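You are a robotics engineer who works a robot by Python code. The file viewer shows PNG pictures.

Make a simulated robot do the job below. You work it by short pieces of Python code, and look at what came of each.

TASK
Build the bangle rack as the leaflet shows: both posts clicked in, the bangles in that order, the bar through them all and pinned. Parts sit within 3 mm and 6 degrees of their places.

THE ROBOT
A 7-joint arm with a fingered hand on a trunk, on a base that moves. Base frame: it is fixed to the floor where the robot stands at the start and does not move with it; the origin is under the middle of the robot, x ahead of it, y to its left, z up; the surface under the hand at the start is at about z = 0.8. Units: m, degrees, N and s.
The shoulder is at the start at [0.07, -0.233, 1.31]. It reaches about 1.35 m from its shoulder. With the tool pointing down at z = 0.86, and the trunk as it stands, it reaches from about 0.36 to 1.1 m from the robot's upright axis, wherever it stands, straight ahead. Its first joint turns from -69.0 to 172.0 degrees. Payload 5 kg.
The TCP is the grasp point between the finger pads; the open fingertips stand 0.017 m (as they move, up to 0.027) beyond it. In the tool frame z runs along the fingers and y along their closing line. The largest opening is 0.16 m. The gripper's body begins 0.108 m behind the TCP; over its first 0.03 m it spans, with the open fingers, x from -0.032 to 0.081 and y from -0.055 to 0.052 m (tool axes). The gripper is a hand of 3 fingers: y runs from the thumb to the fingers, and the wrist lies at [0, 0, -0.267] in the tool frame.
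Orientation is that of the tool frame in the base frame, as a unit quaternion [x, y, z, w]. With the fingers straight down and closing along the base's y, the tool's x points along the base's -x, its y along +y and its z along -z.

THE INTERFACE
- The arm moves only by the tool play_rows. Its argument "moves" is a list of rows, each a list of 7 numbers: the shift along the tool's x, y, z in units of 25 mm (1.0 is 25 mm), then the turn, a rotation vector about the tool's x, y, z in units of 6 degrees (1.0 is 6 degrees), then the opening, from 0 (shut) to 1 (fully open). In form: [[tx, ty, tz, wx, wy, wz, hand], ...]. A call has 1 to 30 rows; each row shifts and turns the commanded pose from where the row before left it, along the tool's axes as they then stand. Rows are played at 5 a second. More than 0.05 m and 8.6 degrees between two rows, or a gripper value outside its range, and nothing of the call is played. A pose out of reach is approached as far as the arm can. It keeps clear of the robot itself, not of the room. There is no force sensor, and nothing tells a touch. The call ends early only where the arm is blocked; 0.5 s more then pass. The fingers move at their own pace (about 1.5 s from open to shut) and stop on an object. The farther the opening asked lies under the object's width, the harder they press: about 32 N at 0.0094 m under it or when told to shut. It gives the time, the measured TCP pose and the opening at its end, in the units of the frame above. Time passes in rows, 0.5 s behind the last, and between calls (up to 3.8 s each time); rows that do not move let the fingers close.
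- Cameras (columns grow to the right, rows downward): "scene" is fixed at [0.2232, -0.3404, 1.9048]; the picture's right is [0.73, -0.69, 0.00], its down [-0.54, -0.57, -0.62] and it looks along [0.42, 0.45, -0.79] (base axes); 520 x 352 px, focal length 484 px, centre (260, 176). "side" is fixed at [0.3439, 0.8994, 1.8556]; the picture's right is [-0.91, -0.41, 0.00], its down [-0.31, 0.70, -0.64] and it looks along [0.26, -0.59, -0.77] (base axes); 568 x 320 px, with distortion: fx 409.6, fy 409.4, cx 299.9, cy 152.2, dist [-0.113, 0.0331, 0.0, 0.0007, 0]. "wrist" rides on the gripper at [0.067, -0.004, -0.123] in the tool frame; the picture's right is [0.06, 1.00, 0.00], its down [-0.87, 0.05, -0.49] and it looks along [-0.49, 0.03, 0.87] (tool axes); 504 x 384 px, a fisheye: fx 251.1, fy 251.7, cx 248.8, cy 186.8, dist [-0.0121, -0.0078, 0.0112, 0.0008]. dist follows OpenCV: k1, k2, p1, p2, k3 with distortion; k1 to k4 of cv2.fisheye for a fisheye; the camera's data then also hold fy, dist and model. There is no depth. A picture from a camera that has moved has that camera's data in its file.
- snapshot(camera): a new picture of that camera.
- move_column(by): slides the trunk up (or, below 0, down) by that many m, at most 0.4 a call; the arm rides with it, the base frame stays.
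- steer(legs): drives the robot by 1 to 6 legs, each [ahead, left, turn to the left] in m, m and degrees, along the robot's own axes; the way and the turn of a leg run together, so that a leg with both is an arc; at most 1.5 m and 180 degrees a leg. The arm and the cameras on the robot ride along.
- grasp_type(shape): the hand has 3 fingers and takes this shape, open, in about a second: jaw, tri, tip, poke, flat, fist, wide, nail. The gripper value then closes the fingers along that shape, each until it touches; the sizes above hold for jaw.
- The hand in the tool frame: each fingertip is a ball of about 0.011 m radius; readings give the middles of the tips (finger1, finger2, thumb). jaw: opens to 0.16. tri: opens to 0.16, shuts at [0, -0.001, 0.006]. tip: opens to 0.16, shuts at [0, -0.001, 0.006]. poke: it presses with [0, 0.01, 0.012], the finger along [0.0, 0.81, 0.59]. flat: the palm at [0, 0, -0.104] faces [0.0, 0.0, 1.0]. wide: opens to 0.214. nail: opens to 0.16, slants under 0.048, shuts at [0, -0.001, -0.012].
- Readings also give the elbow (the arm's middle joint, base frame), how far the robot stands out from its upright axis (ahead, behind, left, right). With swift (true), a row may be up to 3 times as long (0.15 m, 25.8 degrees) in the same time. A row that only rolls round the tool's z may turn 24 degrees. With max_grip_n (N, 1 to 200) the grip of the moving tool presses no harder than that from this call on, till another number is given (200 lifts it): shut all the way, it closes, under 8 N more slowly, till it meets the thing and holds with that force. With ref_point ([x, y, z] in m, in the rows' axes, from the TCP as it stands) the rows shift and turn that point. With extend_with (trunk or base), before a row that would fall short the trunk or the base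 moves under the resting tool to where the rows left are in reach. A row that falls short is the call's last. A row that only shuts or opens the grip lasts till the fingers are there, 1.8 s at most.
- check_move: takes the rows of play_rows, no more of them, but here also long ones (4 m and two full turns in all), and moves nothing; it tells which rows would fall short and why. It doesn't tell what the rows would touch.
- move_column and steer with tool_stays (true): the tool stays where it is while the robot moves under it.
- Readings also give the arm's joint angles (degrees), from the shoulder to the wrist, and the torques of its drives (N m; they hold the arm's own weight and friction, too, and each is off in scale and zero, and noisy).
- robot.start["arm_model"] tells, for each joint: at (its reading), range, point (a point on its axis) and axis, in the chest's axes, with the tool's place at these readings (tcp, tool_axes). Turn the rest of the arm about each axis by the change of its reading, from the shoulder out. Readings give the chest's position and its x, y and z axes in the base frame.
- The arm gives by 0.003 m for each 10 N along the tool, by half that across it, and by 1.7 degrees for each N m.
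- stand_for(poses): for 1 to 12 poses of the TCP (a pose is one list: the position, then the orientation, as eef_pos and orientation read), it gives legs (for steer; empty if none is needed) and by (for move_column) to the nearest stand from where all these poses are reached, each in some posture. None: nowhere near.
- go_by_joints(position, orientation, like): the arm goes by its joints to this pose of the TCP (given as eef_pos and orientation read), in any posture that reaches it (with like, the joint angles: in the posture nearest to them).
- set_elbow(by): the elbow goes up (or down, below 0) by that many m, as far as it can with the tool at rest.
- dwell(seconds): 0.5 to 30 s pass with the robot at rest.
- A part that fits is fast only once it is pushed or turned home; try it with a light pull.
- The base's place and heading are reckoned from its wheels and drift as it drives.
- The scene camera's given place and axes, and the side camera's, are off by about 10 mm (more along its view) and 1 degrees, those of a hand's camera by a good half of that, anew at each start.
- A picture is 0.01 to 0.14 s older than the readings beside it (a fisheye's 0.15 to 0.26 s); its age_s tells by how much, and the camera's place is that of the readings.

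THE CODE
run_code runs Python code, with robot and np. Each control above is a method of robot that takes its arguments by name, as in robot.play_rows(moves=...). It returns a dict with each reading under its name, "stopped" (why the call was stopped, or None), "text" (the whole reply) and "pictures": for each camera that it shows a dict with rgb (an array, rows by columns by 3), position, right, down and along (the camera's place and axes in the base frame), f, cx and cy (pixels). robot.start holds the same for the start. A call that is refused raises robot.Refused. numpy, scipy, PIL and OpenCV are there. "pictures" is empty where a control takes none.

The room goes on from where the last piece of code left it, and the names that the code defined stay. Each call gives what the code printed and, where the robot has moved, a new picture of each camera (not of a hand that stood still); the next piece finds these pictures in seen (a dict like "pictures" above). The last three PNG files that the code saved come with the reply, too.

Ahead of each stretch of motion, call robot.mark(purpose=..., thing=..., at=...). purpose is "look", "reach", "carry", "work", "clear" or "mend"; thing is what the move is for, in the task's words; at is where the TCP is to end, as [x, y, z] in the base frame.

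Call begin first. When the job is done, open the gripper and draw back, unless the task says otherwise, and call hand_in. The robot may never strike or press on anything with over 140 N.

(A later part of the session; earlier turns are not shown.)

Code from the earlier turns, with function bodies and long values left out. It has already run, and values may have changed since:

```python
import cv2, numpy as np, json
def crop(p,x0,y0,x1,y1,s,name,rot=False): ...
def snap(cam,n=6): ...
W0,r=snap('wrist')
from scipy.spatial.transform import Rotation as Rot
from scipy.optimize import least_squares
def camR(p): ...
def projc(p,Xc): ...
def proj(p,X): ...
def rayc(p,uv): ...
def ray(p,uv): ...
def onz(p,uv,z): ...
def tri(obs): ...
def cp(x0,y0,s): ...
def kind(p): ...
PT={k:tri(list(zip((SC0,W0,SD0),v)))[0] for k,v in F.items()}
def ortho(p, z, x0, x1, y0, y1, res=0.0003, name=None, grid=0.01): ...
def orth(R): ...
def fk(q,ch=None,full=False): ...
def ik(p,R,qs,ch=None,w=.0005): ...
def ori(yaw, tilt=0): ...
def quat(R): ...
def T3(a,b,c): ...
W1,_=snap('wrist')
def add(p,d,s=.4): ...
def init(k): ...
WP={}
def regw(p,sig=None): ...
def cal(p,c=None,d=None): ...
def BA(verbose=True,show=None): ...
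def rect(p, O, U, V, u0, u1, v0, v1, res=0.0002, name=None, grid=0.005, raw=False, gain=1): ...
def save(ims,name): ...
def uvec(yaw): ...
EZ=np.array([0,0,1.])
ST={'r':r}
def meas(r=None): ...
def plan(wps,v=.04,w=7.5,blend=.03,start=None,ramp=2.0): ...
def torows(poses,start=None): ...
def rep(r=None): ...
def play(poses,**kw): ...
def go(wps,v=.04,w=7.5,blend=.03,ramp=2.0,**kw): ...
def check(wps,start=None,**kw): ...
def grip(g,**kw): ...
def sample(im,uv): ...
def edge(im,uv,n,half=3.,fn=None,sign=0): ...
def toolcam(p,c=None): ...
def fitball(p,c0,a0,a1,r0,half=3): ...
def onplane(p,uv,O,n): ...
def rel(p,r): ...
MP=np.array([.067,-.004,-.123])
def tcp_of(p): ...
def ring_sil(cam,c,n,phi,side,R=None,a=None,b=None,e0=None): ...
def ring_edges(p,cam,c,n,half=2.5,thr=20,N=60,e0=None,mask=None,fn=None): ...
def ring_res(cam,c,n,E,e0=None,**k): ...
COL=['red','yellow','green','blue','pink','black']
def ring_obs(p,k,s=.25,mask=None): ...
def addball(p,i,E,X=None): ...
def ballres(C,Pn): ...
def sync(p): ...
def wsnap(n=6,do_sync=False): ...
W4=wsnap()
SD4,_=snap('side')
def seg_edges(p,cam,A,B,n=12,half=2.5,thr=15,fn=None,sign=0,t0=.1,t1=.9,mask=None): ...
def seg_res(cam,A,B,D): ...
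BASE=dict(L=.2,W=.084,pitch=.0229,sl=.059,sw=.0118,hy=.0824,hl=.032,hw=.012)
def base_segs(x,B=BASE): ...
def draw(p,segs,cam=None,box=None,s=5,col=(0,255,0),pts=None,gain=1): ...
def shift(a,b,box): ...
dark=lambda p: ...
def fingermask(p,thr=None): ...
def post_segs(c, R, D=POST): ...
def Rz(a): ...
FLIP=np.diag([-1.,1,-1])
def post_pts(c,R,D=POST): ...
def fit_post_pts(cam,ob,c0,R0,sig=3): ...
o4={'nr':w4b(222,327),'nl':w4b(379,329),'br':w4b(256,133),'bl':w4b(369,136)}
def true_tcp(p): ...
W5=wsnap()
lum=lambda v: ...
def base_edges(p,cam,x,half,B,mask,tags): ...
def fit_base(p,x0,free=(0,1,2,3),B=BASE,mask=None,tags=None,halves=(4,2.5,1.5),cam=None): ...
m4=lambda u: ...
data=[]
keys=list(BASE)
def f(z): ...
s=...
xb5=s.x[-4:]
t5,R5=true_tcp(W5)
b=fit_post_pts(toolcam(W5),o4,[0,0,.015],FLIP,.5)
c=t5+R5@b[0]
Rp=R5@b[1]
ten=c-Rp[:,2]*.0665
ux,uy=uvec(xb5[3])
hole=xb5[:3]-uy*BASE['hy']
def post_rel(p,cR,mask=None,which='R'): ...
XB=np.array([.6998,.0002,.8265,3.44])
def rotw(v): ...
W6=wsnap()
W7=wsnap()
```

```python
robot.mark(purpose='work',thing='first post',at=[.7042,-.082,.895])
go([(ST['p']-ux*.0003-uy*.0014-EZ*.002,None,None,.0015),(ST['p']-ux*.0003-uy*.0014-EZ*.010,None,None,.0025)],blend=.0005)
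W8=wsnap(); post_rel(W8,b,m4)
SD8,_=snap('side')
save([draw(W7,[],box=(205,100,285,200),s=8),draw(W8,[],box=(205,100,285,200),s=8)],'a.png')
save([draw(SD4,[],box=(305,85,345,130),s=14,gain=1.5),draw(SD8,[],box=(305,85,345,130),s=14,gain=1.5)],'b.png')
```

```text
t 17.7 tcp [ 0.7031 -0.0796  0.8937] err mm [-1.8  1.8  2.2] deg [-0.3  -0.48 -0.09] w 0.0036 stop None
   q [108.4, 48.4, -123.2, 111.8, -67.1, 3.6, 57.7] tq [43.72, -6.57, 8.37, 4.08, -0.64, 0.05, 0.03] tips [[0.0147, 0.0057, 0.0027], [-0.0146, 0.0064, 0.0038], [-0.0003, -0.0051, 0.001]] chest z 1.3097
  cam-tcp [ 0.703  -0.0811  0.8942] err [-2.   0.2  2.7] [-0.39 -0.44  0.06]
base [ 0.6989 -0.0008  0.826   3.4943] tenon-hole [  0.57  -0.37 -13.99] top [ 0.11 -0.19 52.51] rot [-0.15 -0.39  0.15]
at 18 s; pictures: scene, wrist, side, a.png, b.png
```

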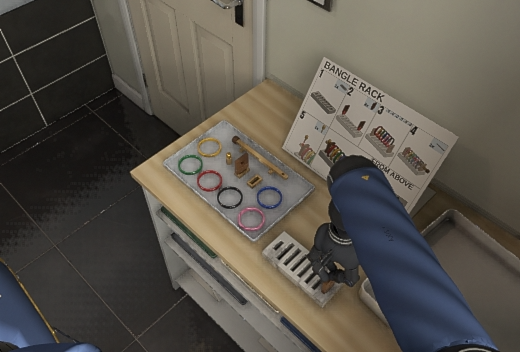

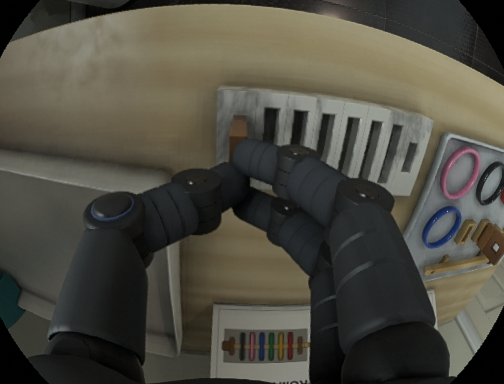

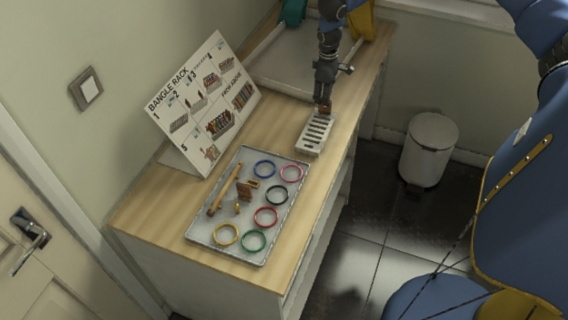

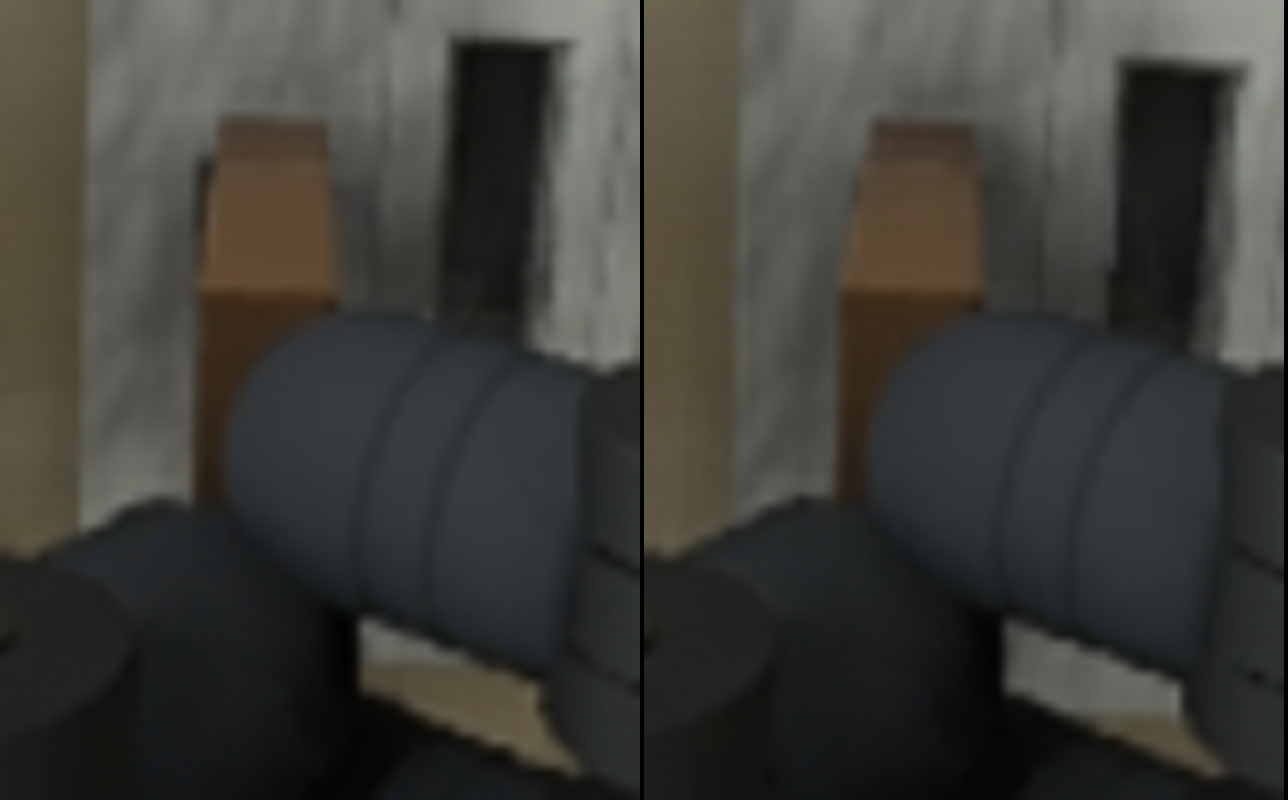

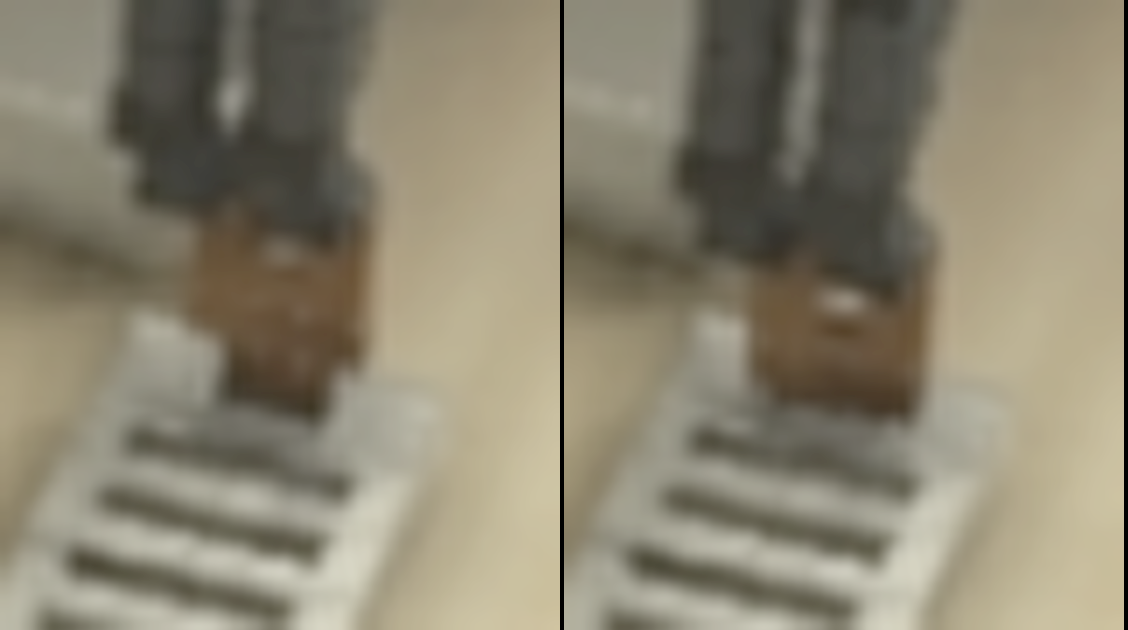

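```python
robot.mark(purpose='work',thing='first post',at=[.7042,-.082,.888])
go([(ST['p']-EZ*.007,None,None,.002)])
W9=wsnap(); post_rel(W9,b,m4)
SD9,_=snap('side')
save([draw(W8,[],box=(205,100,285,200),s=8),draw(W9,[],box=(205,100,285,200),s=8)],'a.png')
save([draw(SD8,[],box=(305,85,345,130),s=14,gain=1.5),draw(SD9,[],box=(305,85,345,130),s=14,gain=1.5)],'b.png')
```

```text
t 19.0 tcp [ 0.7026 -0.0796  0.8931] err mm [-2.3  1.8  8.6] deg [-0.2  -0.02 -0.09] w 0.0039 stop None
   q [108.2, 48.3, -123.1, 111.3, -67.2, 4.0, 57.4] tq [34.9, -7.29, 3.77, 4.79, -0.33, 0.32, -0.11] tips [[0.0147, 0.0057, 0.0027], [-0.0146, 0.0064, 0.0038], [-0.0003, -0.0051, 0.001]] chest z 1.3099
  cam-tcp [ 0.7035 -0.0805  0.8928] err [-1.4  0.9  8.3] [-0.24 -0.01  0.09]
base [ 0.699  -0.0004  0.8261  3.3764] tenon-hole [  0.66   0.11 -15.55] top [ 0.7   0.09 50.95] rot [0.02 0.03 0.3 ]
at 19 s; pictures: scene, wrist, side, a.png, b.png
```

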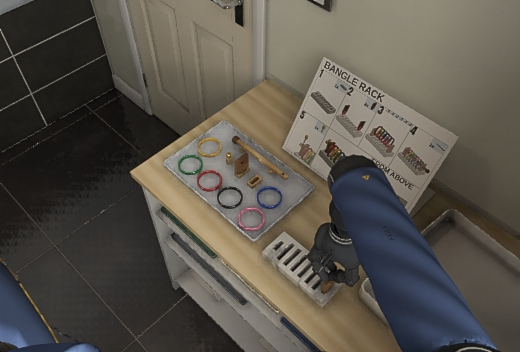

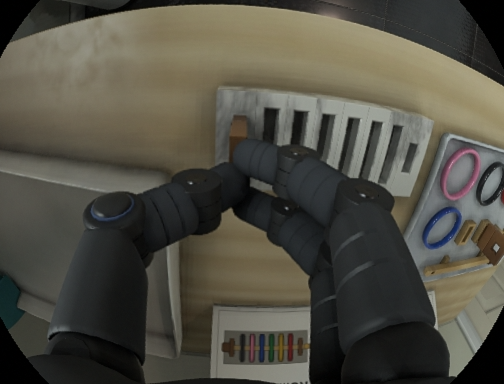

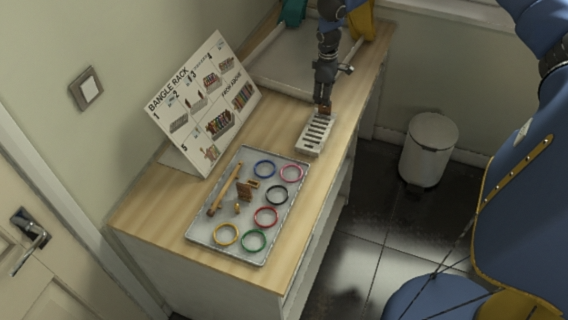

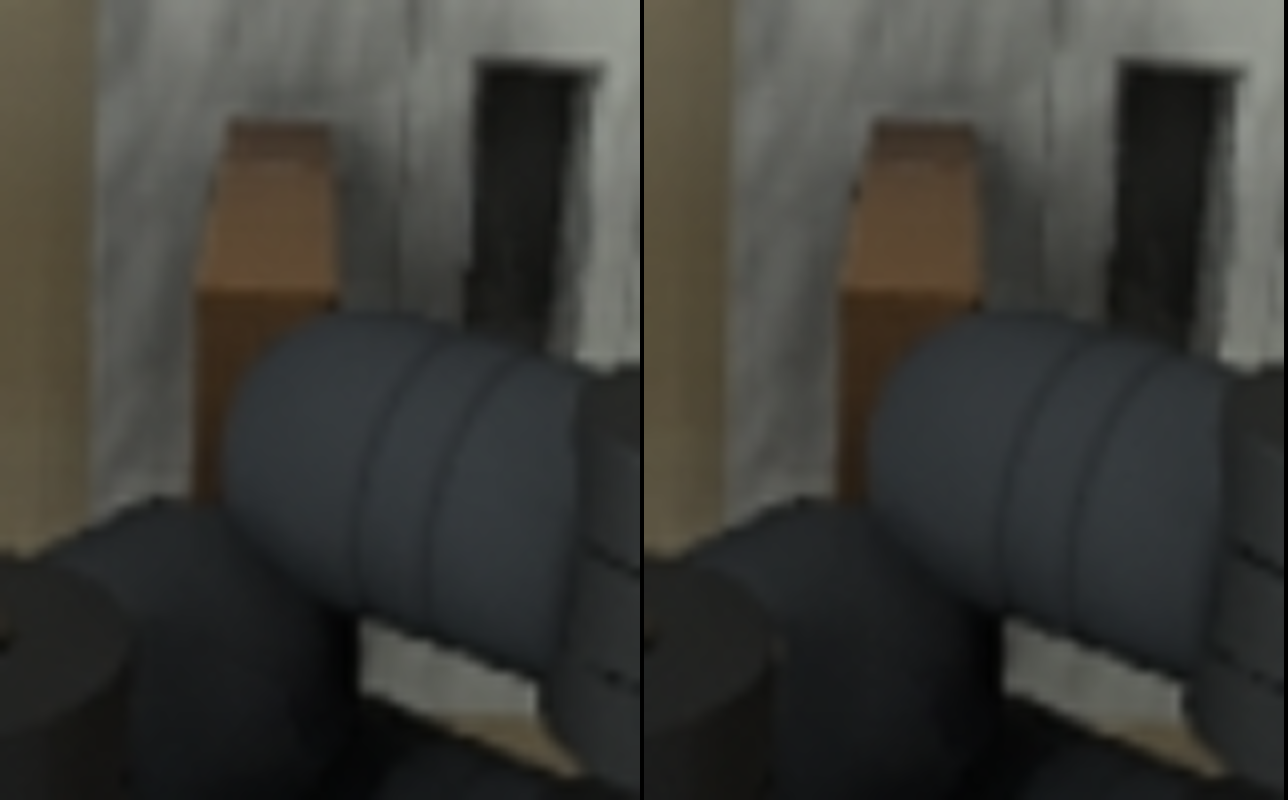

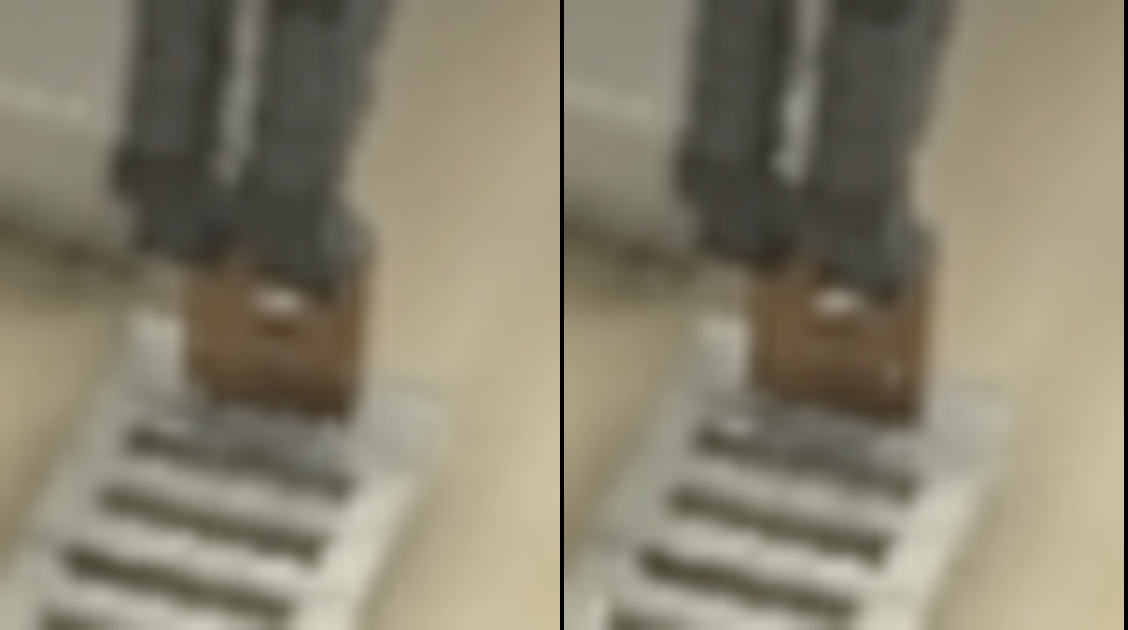

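```python
go([(ST['p']-EZ*.006,None,None,.002)])
W10=wsnap(); post_rel(W10,b,m4)
SD10,_=snap('side')
save([draw(W9,[],box=(205,100,285,200),s=8),draw(W10,[],box=(205,100,285,200),s=8)],'a.png')
save([draw(SD9,[],box=(305,85,345,130),s=14,gain=1.5),draw(SD10,[],box=(305,85,345,130),s=14,gain=1.5)],'b.png')
```

```text
t 20.4 tcp [ 0.7033 -0.0788  0.8927] err mm [-1.6  2.6 14.2] deg [-0.32  0.09 -0.08] w 0.0047 stop None
   q [107.9, 48.1, -123.0, 110.9, -67.2, 4.2, 57.2] tq [26.64, -5.67, -1.34, 3.68, 0.25, -0.78, -0.21] tips [[0.0147, 0.0057, 0.0027], [-0.0147, 0.0079, 0.0029], [0.0, -0.0057, 0.0019]] chest z 1.3114
  cam-tcp [ 0.7049 -0.0782  0.8926] err [-0.   3.2 14.1] [-0.29 -0.05  0.15]
base [0.6997 0.0013 0.8263 3.4022] tenon-hole [  1.35   0.56 -15.94] top [ 1.34  0.59 50.56] rot [-0.03 -0.01  0.33]
at 20 s; pictures: scene, wrist, side, a.png, b.png
```

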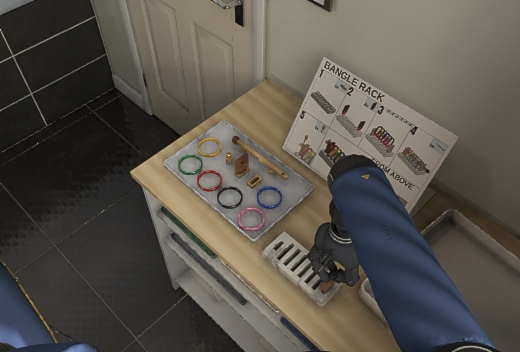

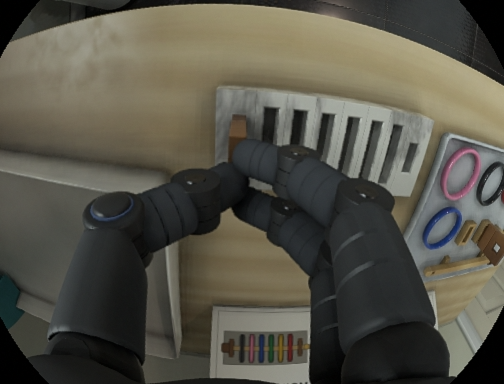

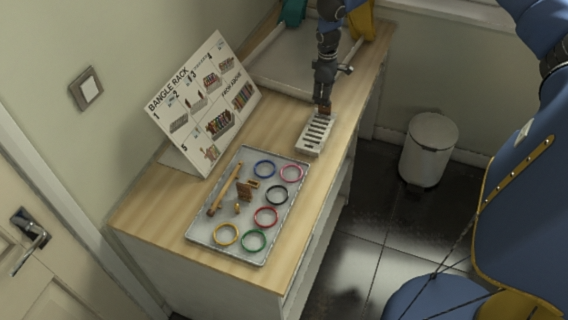

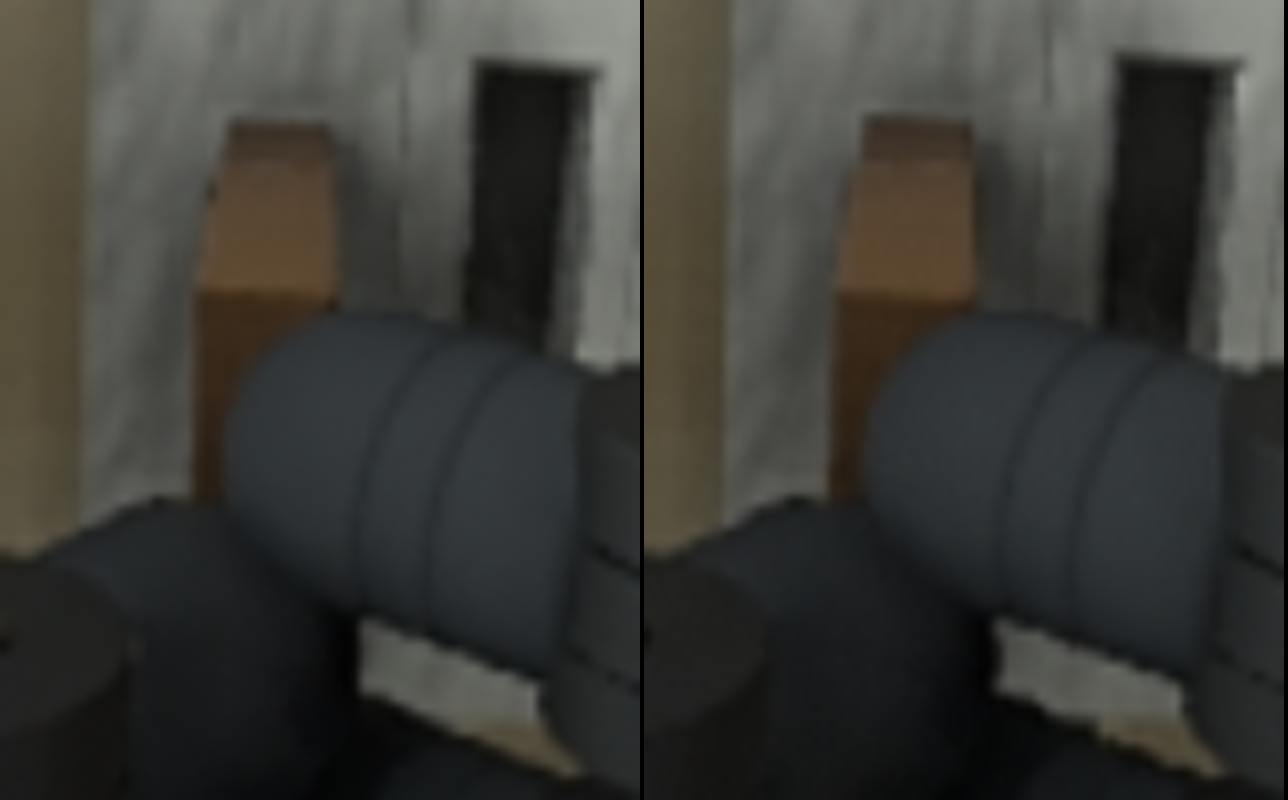

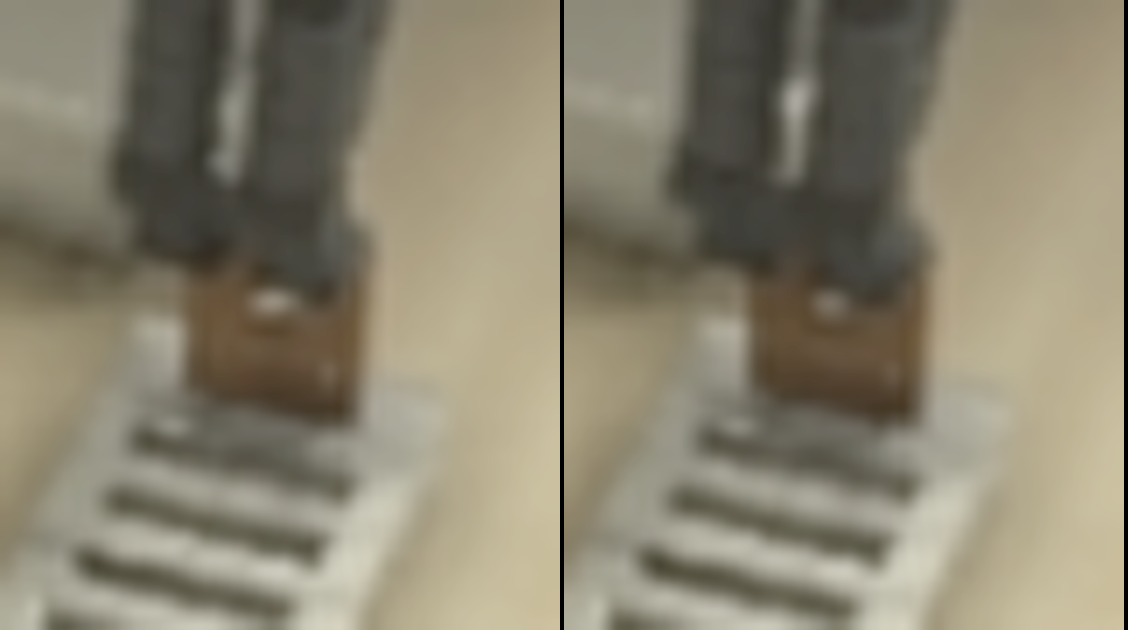

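```python
robot.mark(purpose='work',thing='first post',at=[.7042,-.082,.896])
go([(ST['p']+EZ*.0155,None,None,.004)])
W11=wsnap(); post_rel(W11,b,m4)
SD11,_=snap('side')
save([draw(W10,[],box=(205,100,285,200),s=8),draw(W11,[],box=(205,100,285,200),s=8)],'a.png')
save([draw(SD10,[],box=(295,85,345,160),s=11,gain=1.5),draw(SD11,[],box=(295,85,345,160),s=11,gain=1.5)],'b.png')
```

```text
t 22.0 tcp [ 0.7024 -0.0797  0.8959] err mm [-2.5  1.7  1.9] deg [-0.21  0.32 -0.31] w 0.0037 stop None
   q [108.1, 48.4, -122.6, 111.5, -67.7, 4.4, 57.7] tq [50.16, -6.73, 12.14, 1.8, -0.93, -0.71, -0.2] tips [[0.0147, 0.007, 0.0047], [-0.0152, 0.0074, 0.0042], [-0.0007, -0.0051, 0.0004]] chest z 1.3096
  cam-tcp [ 0.7026 -0.0789  0.8948] err [-2.3  2.5  0.8] [-0.15  0.26 -0.1 ]
base [0.6983 0.0009 0.8272 2.7426] tenon-hole [  0.91   0.58 -14.65] top [ 1.24  0.45 51.85] rot [0.12 0.29 0.74]
at 22 s; pictures: scene, wrist, side, a.png, b.png
```

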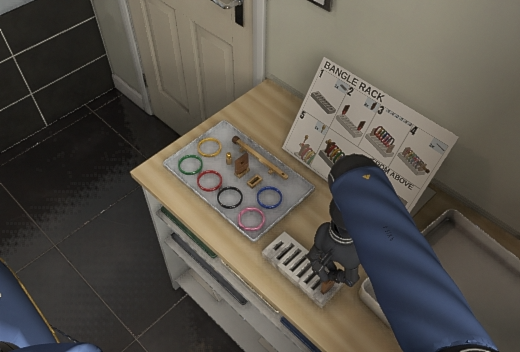

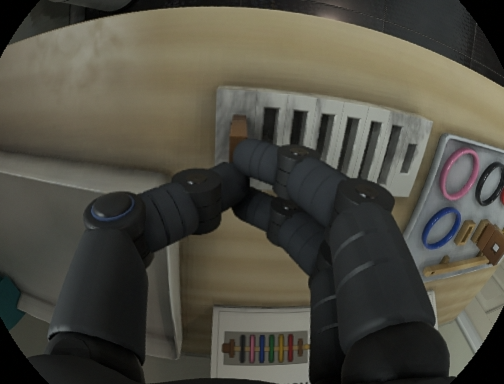

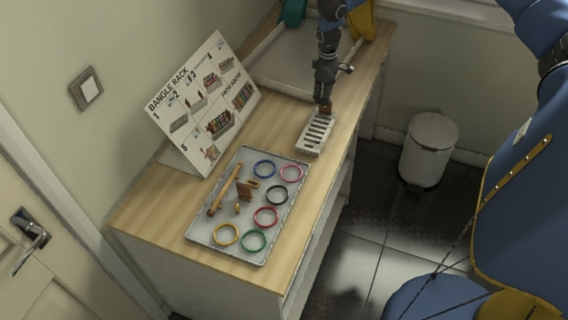

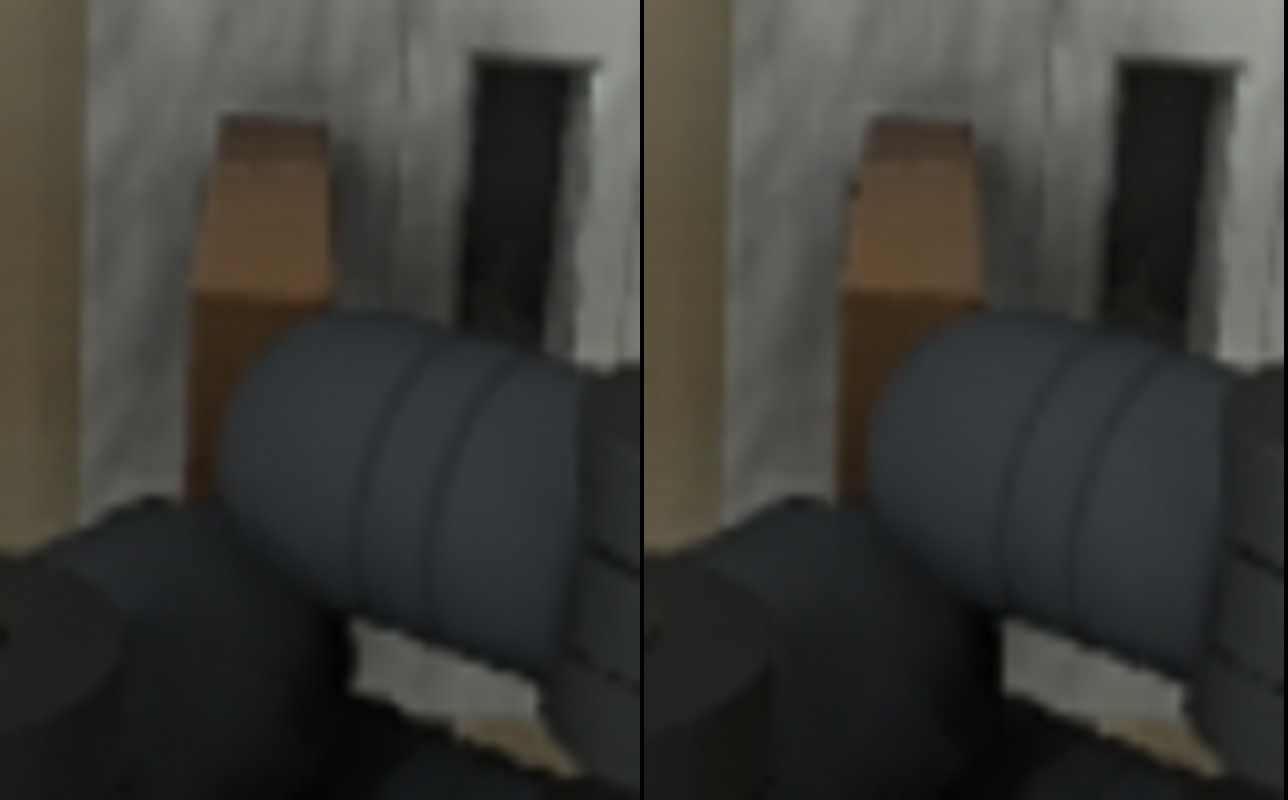

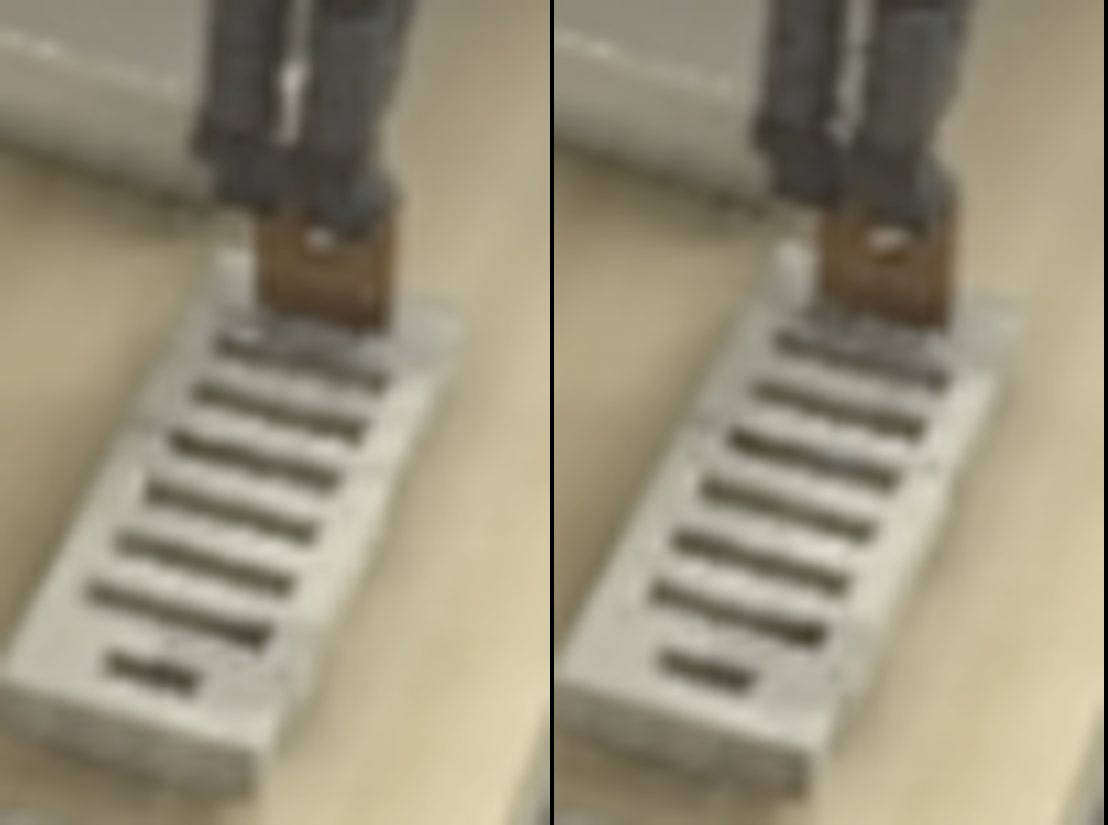

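```python
for nm,bx in(('right end',(312,113,336,124)),('left end',(296,138,322,156)),('post',(317,107,332,115))):
    print(nm,shift(SD10,SD11,bx),shift(SD8,SD10,bx))
print(proj(cal(SD11),[[.704,-.06,.8265],[.704,-.06,.8285]]))
w=draw(W11,[],box=(205,100,285,200),s=8)
def post_in_base(p,ob,xb,which):
    ux,uy=uvec(xb[3]); hole=xb[:3]+uy*BASE['hy']*(1 if which=='L' else -1); cam=cal(p)
    for k,uv in ob.items():
        X=onplane(cam,uv,hole-ux*.023,ux)[0]; print(k,np.round((X-hole)@np.c_[ux,uy,EZ]*1000,1))
w8=cp(205,100,8)
xb=fit_base(W9,XB,mask=m4)[0]; post_in_base(W9,{'nr':w8(199,291),'nl':w8(338,292),'br':w8(232,122),'bl':w8(329,124)},xb,'R')
```

```text
right end (0.989, array([ 0.6121, -0.2202])) (0.995, array([0.1851, 0.0347]))
left end (0.988, array([ 0.1753, -0.092 ])) (0.998, array([0.0763, 0.0026]))
post (0.981, array([ 0.5018, -0.239 ])) (0.983, array([-0.0697,  0.0553]))
[[321.6916 117.2893]
 [321.7085 116.8903]]
nr [-23.   -4.8  53.7]
nl [-23.    5.   52.5]
br [-23.   -4.3   2.6]
bl [-23.    4.8   1.4]
at 22 s; pictures: none, as the robot has not moved
```

```python
robot.mark(purpose='clear',thing='first post',at=[.7042,-.082,.93])
p0=ST['p'].copy()
play([(p0-EZ*.0015,ST['R'],0),(p0-EZ*.003,ST['R'],0),(p0-EZ*.003,ST['R'],.08),(p0-EZ*.002,ST['R'],.175),(p0,ST['R'],.175)])
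P2=np.mean([PT[k] for k in('p2nr','p2nl','p2fr','p2fl')],0); print(P2)
robot.mark(purpose='reach',thing='second post',at=[float(P2[0]),float(P2[1]),.9])
go([(np.r_[p0[:2],.935],None,None,.03),(np.r_[P2[:2],.935],ori(3.2),None,.045),(np.r_[P2[:2]+[0,.001],.902],None,None,.02)],blend=.025)
W12=wsnap(); crop(W12,150,60,350,260,6,'a.png')
```

```text
t 24.5 tcp [ 0.7018 -0.0813  0.8966] err mm [-3.1  0.1  2.6] deg [-0.21  0.21 -0.08] w 0.0278 stop None
   q [108.2, 48.5, -122.5, 111.5, -68.0, 4.3, 57.4] tq [46.41, -6.82, 10.62, 2.35, -0.18, -0.43, -0.02] tips [[0.0154, 0.0252, 0.0058], [-0.0154, 0.0238, 0.0072], [-0.0005, -0.0254, 0.0049]] chest z 1.31
[0.7944 0.3368 0.8723]
t 28.1 tcp [0.7946 0.3403 0.9032] err mm [0.2 2.5 1.2] deg [-0.12  0.11 -0.11] w 0.0281 stop None
   q [101.7, 7.0, -113.6, 86.0, -68.8, 12.9, 76.1] tq [58.99, 3.17, 10.4, 0.72, 0.02, -0.6, -0.06] tips [[0.0154, 0.0252, 0.0058], [-0.0154, 0.0238, 0.0072], [-0.0005, -0.0254, 0.0049]] chest z 1.3073
  cam-tcp [0.7949 0.3394 0.9017] err [ 0.6  1.7 -0.3] [-0.12  0.21  0.05]
at 28 s; pictures: scene, wrist, side, a.png
```

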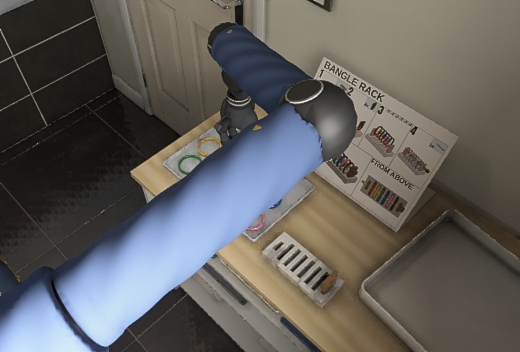

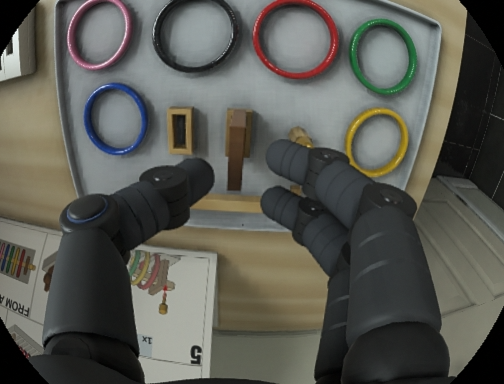

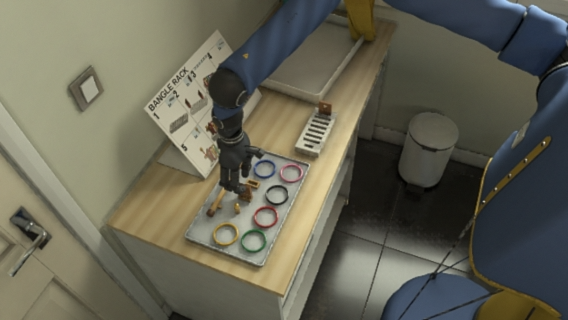

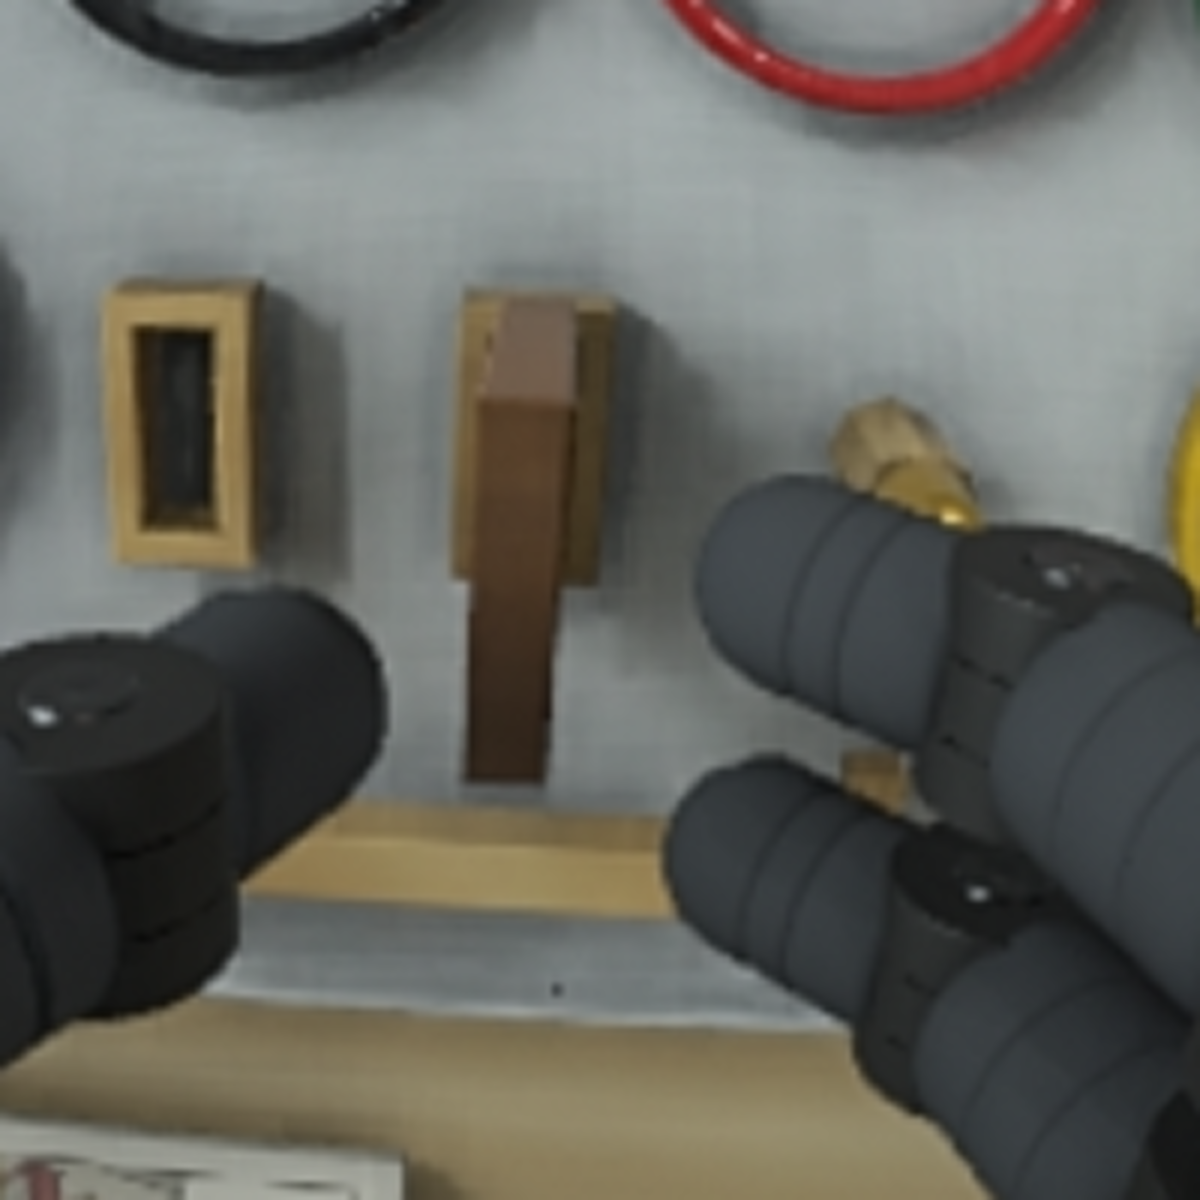

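```python
w12=cp(150,60,6)
for i in WP:
    if WP[i][0] is not W0: WP[i][2]=np.array([.001]*3+[np.radians(.12)]*3)
for p in (W5,W6,W7,W8,W9,W10,W11): WP.pop(id(p))
def true_tcp(p):
    d=WP[id(p)][1] if id(p) in WP else np.zeros(6); R=Rot.from_rotvec(d[3:]).as_matrix()@p['tcp'][1]; return p['position']+d[:3]-R@MP,R
for k in COL: print(k,ring_obs(W12,k,.5 if k in('black','yellow') else .3,mask=lambda u,f,s:u[1]>150 and 300<u[0]<395))
o12={'nr':w12(480,401),'nl':w12(574,405),'fr':w12(464,781),'fl':w12(546,783),'br':w12(503,299),'bl':w12(577,301)}
add(W12,{'p2'+k:v for k,v in o12.items() if k[0]!='b'},.35)
BA(show=COL+['hL','p2nr','p2nl','p2fr','p2fl','pin','barhole','knob'])
b12=fit_post_pts(toolcam(W12),o12,[0,0,.03],FLIP); print(b12[0],b12[2:])
t,R=true_tcp(W12); print('tcp',t,t-ST['p'],'post',t+R@b12[0],np.degrees(Rot.from_matrix(R@b12[1]).as_rotvec()))
```

```text
red (array([0.7035, 0.3733]), 102, np.float64(0.3958089214799001))
yellow (array([0.7832, 0.4725]), 77, np.float64(0.227731162258159))
green (array([0.6992, 0.4574]), 119, np.float64(0.32264865949998134))
blue (array([0.7897, 0.2155]), 115, np.float64(0.5648238322342598))
pink (array([0.7047, 0.1965]), 96, np.float64(0.4307544256156095))
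black (array([0.7085, 0.2902]), 89, np.float64(0.7629886733837954))
rms 0.4837492207629868
scene [ 4.0708 -7.7813 -0.2658] [-0.0253  0.0193 -0.7164]
side [ 1.0857  0.3488 -2.3698] [-0.0436 -0.5949  0.2748]
wrist [ 4.1613 -0.1552  0.3615] [ 0.0154  0.5242 -0.0439]
wrist sd [0.5107 0.5053 0.578 ] [0.1899 0.1236 0.1215]
  d [ 0.2  1.5 -0.3] [0.03 0.04 0.1 ]
  d [ 0.2  0.8 -0.2] [-0.02 -0.01  0.01]
  d [-0.  -0.2  0.5] [ 0.03 -0.02  0.01]
  d [-0.3 -0.5 -0.2] [-0.02  0.02 -0.03]
  d [-0.2 -0.6  0.4] [-0.02 -0.02  0.03]
  d [0.2 0.2 0.5] [-0.01 -0.01 -0.08]
red [0.7039 0.3736 0.8107]
yellow [0.7836 0.4728 0.8107]
green [0.6996 0.4576 0.8105]
blue [0.7899 0.2153 0.8106]
pink [0.7045 0.1964 0.8108]
black [0.7086 0.2901 0.8105]
hL [0.6947 0.0822 0.8271]
p2nr [0.772  0.3304 0.8727]
p2nl [0.7711 0.3403 0.8727]
p2fr [0.8173 0.3327 0.8728]
p2fl [0.8165 0.3424 0.8729]
pin [0.7905 0.3892 0.8418]
barhole [0.8665 0.2405 0.8276]
knob [0.8558 0.4348 0.8237]
[ 0.0003 -0.003   0.0309] (array([-0.0074, -0.0615,  0.4721]), array([0.0002, 0.0001, 0.0005]), np.float64(0.6751669723541057))
tcp [0.7951 0.3396 0.9023] [0.0008 0.0018 0.0003] post [0.7949 0.3365 0.8714] [-0.1156  0.1362  2.7047]
at 28 s; pictures: none, as the robot has not moved
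```

```python
G2=ST['p']+R@(b12[0]-[0,0,-.0245])
robot.mark(purpose='reach',thing='second post',at=G2.tolist())
go([(np.r_[G2[:2],.885],rotw([.1,0,-.4])@ST['R'],.024/.16),(G2,None,None)],v=.015,blend=.006)
grip(0,max_grip_n=20)
W13=wsnap()
robot.mark(purpose='carry',thing='second post',at=(G2+EZ*.025).tolist())
go([(G2+EZ*.025,None,None)],v=.008)
W14=wsnap()
save([draw(W13,[],box=(190,100,300,270),s=5.5),draw(W14,[],box=(190,100,300,270),s=5.5)],'a.png')
```

```text
t 29.6 tcp [0.7926 0.3354 0.8471] err mm [-1.4  0.8  0.5] deg [-0.45  0.11 -0.16] w 0.0235 stop None
   q [98.1, 6.6, -115.6, 84.7, -66.4, 10.1, 75.9] tq [60.03, 2.47, 10.43, 1.5, -0.08, -0.58, 0.02] tips [[0.0152, 0.021, 0.0059], [-0.0145, 0.0228, 0.0056], [-0.0005, -0.024, 0.0045]] chest z 1.3083
t 30.9 tcp [0.7928 0.3357 0.8468] err mm [-1.2  1.1  0.2] deg [-0.33  0.11 -0.16] w 0.0067 stop None
   q [98.1, 6.6, -115.5, 84.8, -66.3, 10.0, 76.0] tq [59.49, 3.32, 10.42, 1.6, -0.28, -0.57, 0.01] tips [[0.0151, 0.0126, 0.0064], [-0.0153, 0.0133, 0.0067], [-0.0005, -0.0142, 0.0038]] chest z 1.3083
  cam-tcp [0.7939 0.3367 0.8461] err [-0.2  2.1 -0.5] [-0.17  0.08  0.03]
t 32.4 tcp [0.7924 0.3364 0.8719] err mm [-1.6  1.8  0.3] deg [-0.33  0.11 -0.16] w 0.0068 stop None
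   q [99.5, 7.0, -114.4, 85.6, -67.7, 11.0, 76.2] tq [59.73, 3.11, 10.78, 0.32, -0.22, -0.47, -0.02] tips [[0.0151, 0.0126, 0.0064], [-0.0153, 0.0133, 0.0067], [-0.0005, -0.0142, 0.0038]] chest z 1.3083
  cam-tcp [0.7928 0.3359 0.8728] err [-1.2  1.3  1.2] [-0.27  0.16 -0.1 ]
at 32 s; pictures: scene, wrist, side, a.png
```

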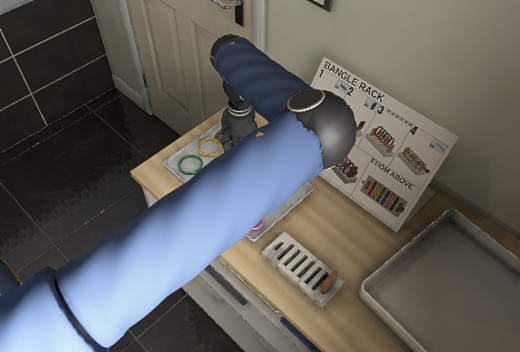

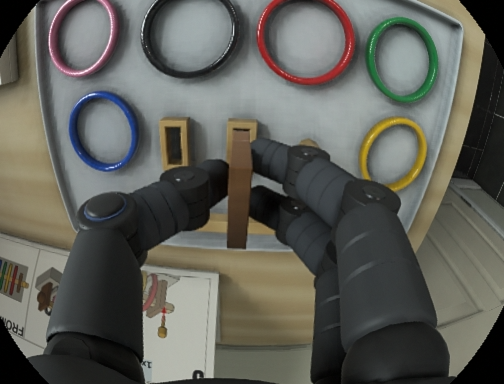

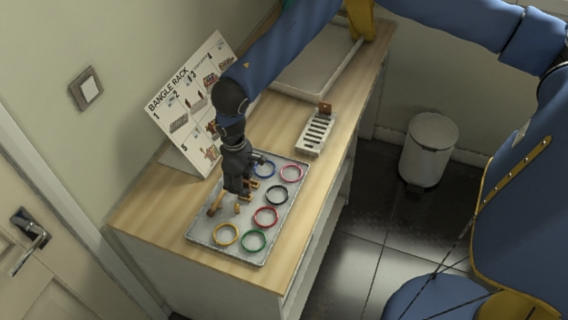

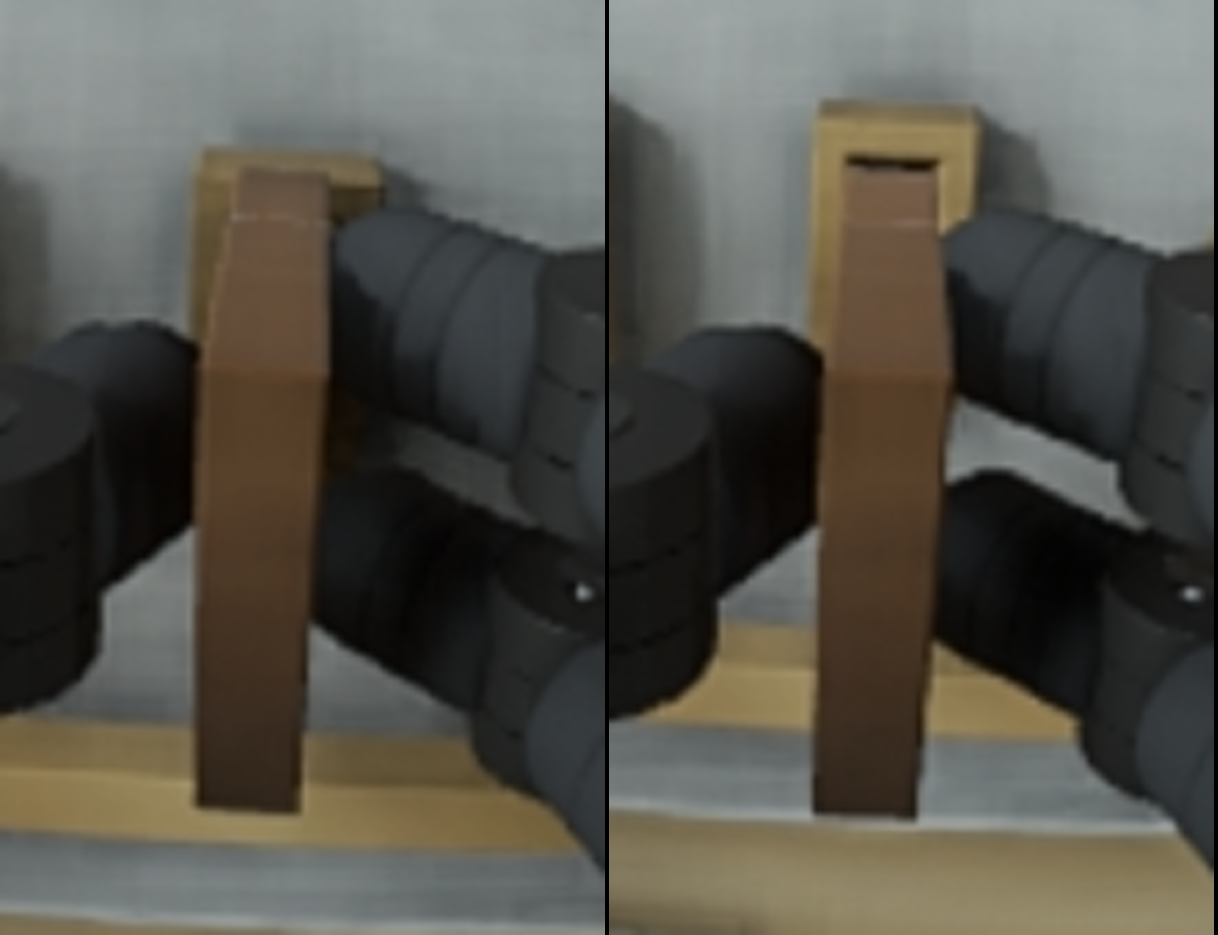

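```python
w14=cp(190,100,5.5); D=609
o14={'nr':w14(825-D,372),'nl':w14(953-D,377),'fr':w14(813-D,813),'fl':w14(917-D,819),'br':w14(847-D,171),'bl':w14(935-D,174)}
b14=fit_post_pts(toolcam(W14),o14,[0,0,-.025],FLIP); print(b14[0],b14[2:])
XB=np.array([.6983,.0005,.8268,2.8]); ux,uy=uvec(XB[3]); hL=XB[:3]+uy*BASE['hy']
Rt=Rz(XB[3])@b14[1].T; pt=hL+EZ*(.0665+.008)-Rt@b14[0]-[-.001,.0015,0]; print(pt,np.degrees(Rot.from_matrix(Rt@ori(XB[3]).T).as_rotvec()))
robot.mark(purpose='carry',thing='second post',at=pt.tolist())
go([(np.r_[ST['p'][:2],.90],None,None,.03),(np.r_[pt[:2],.90],Rt,None,.045),(pt,None,None,.015)],blend=.03)
W15=wsnap(); save([draw(W14,[],box=(190,100,300,270),s=5.5),draw(W15,[],box=(190,100,300,270),s=5.5)],'a.png')
```

```text
[-0.001   0.0004 -0.0266] (array([0.9965, 0.0498, 0.0701]), array([0.0002, 0.0001, 0.0003]), np.float64(0.5148734920666488))
[0.6943 0.0808 0.8747] [ 0.9977 -0.001   0.0701]
t 35.1 tcp [0.6926 0.0822 0.8782] err mm [-1.7  1.4  3.5] deg [-0.42 -0.1  -0.35] w 0.0068 stop None
   q [103.8, 34.2, -118.5, 112.3, -66.2, 2.7, 73.4] tq [51.22, -2.55, 10.43, 3.13, 0.04, -0.55, -0.01] tips [[0.0151, 0.0126, 0.0064], [-0.0153, 0.0133, 0.0067], [-0.0005, -0.0142, 0.0038]] chest z 1.3098
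  cam-tcp [0.6937 0.0828 0.8769] err [-0.6  1.9  2.2] [-0.34 -0.07 -0.18]
at 35 s; pictures: scene, wrist, side, a.png
```

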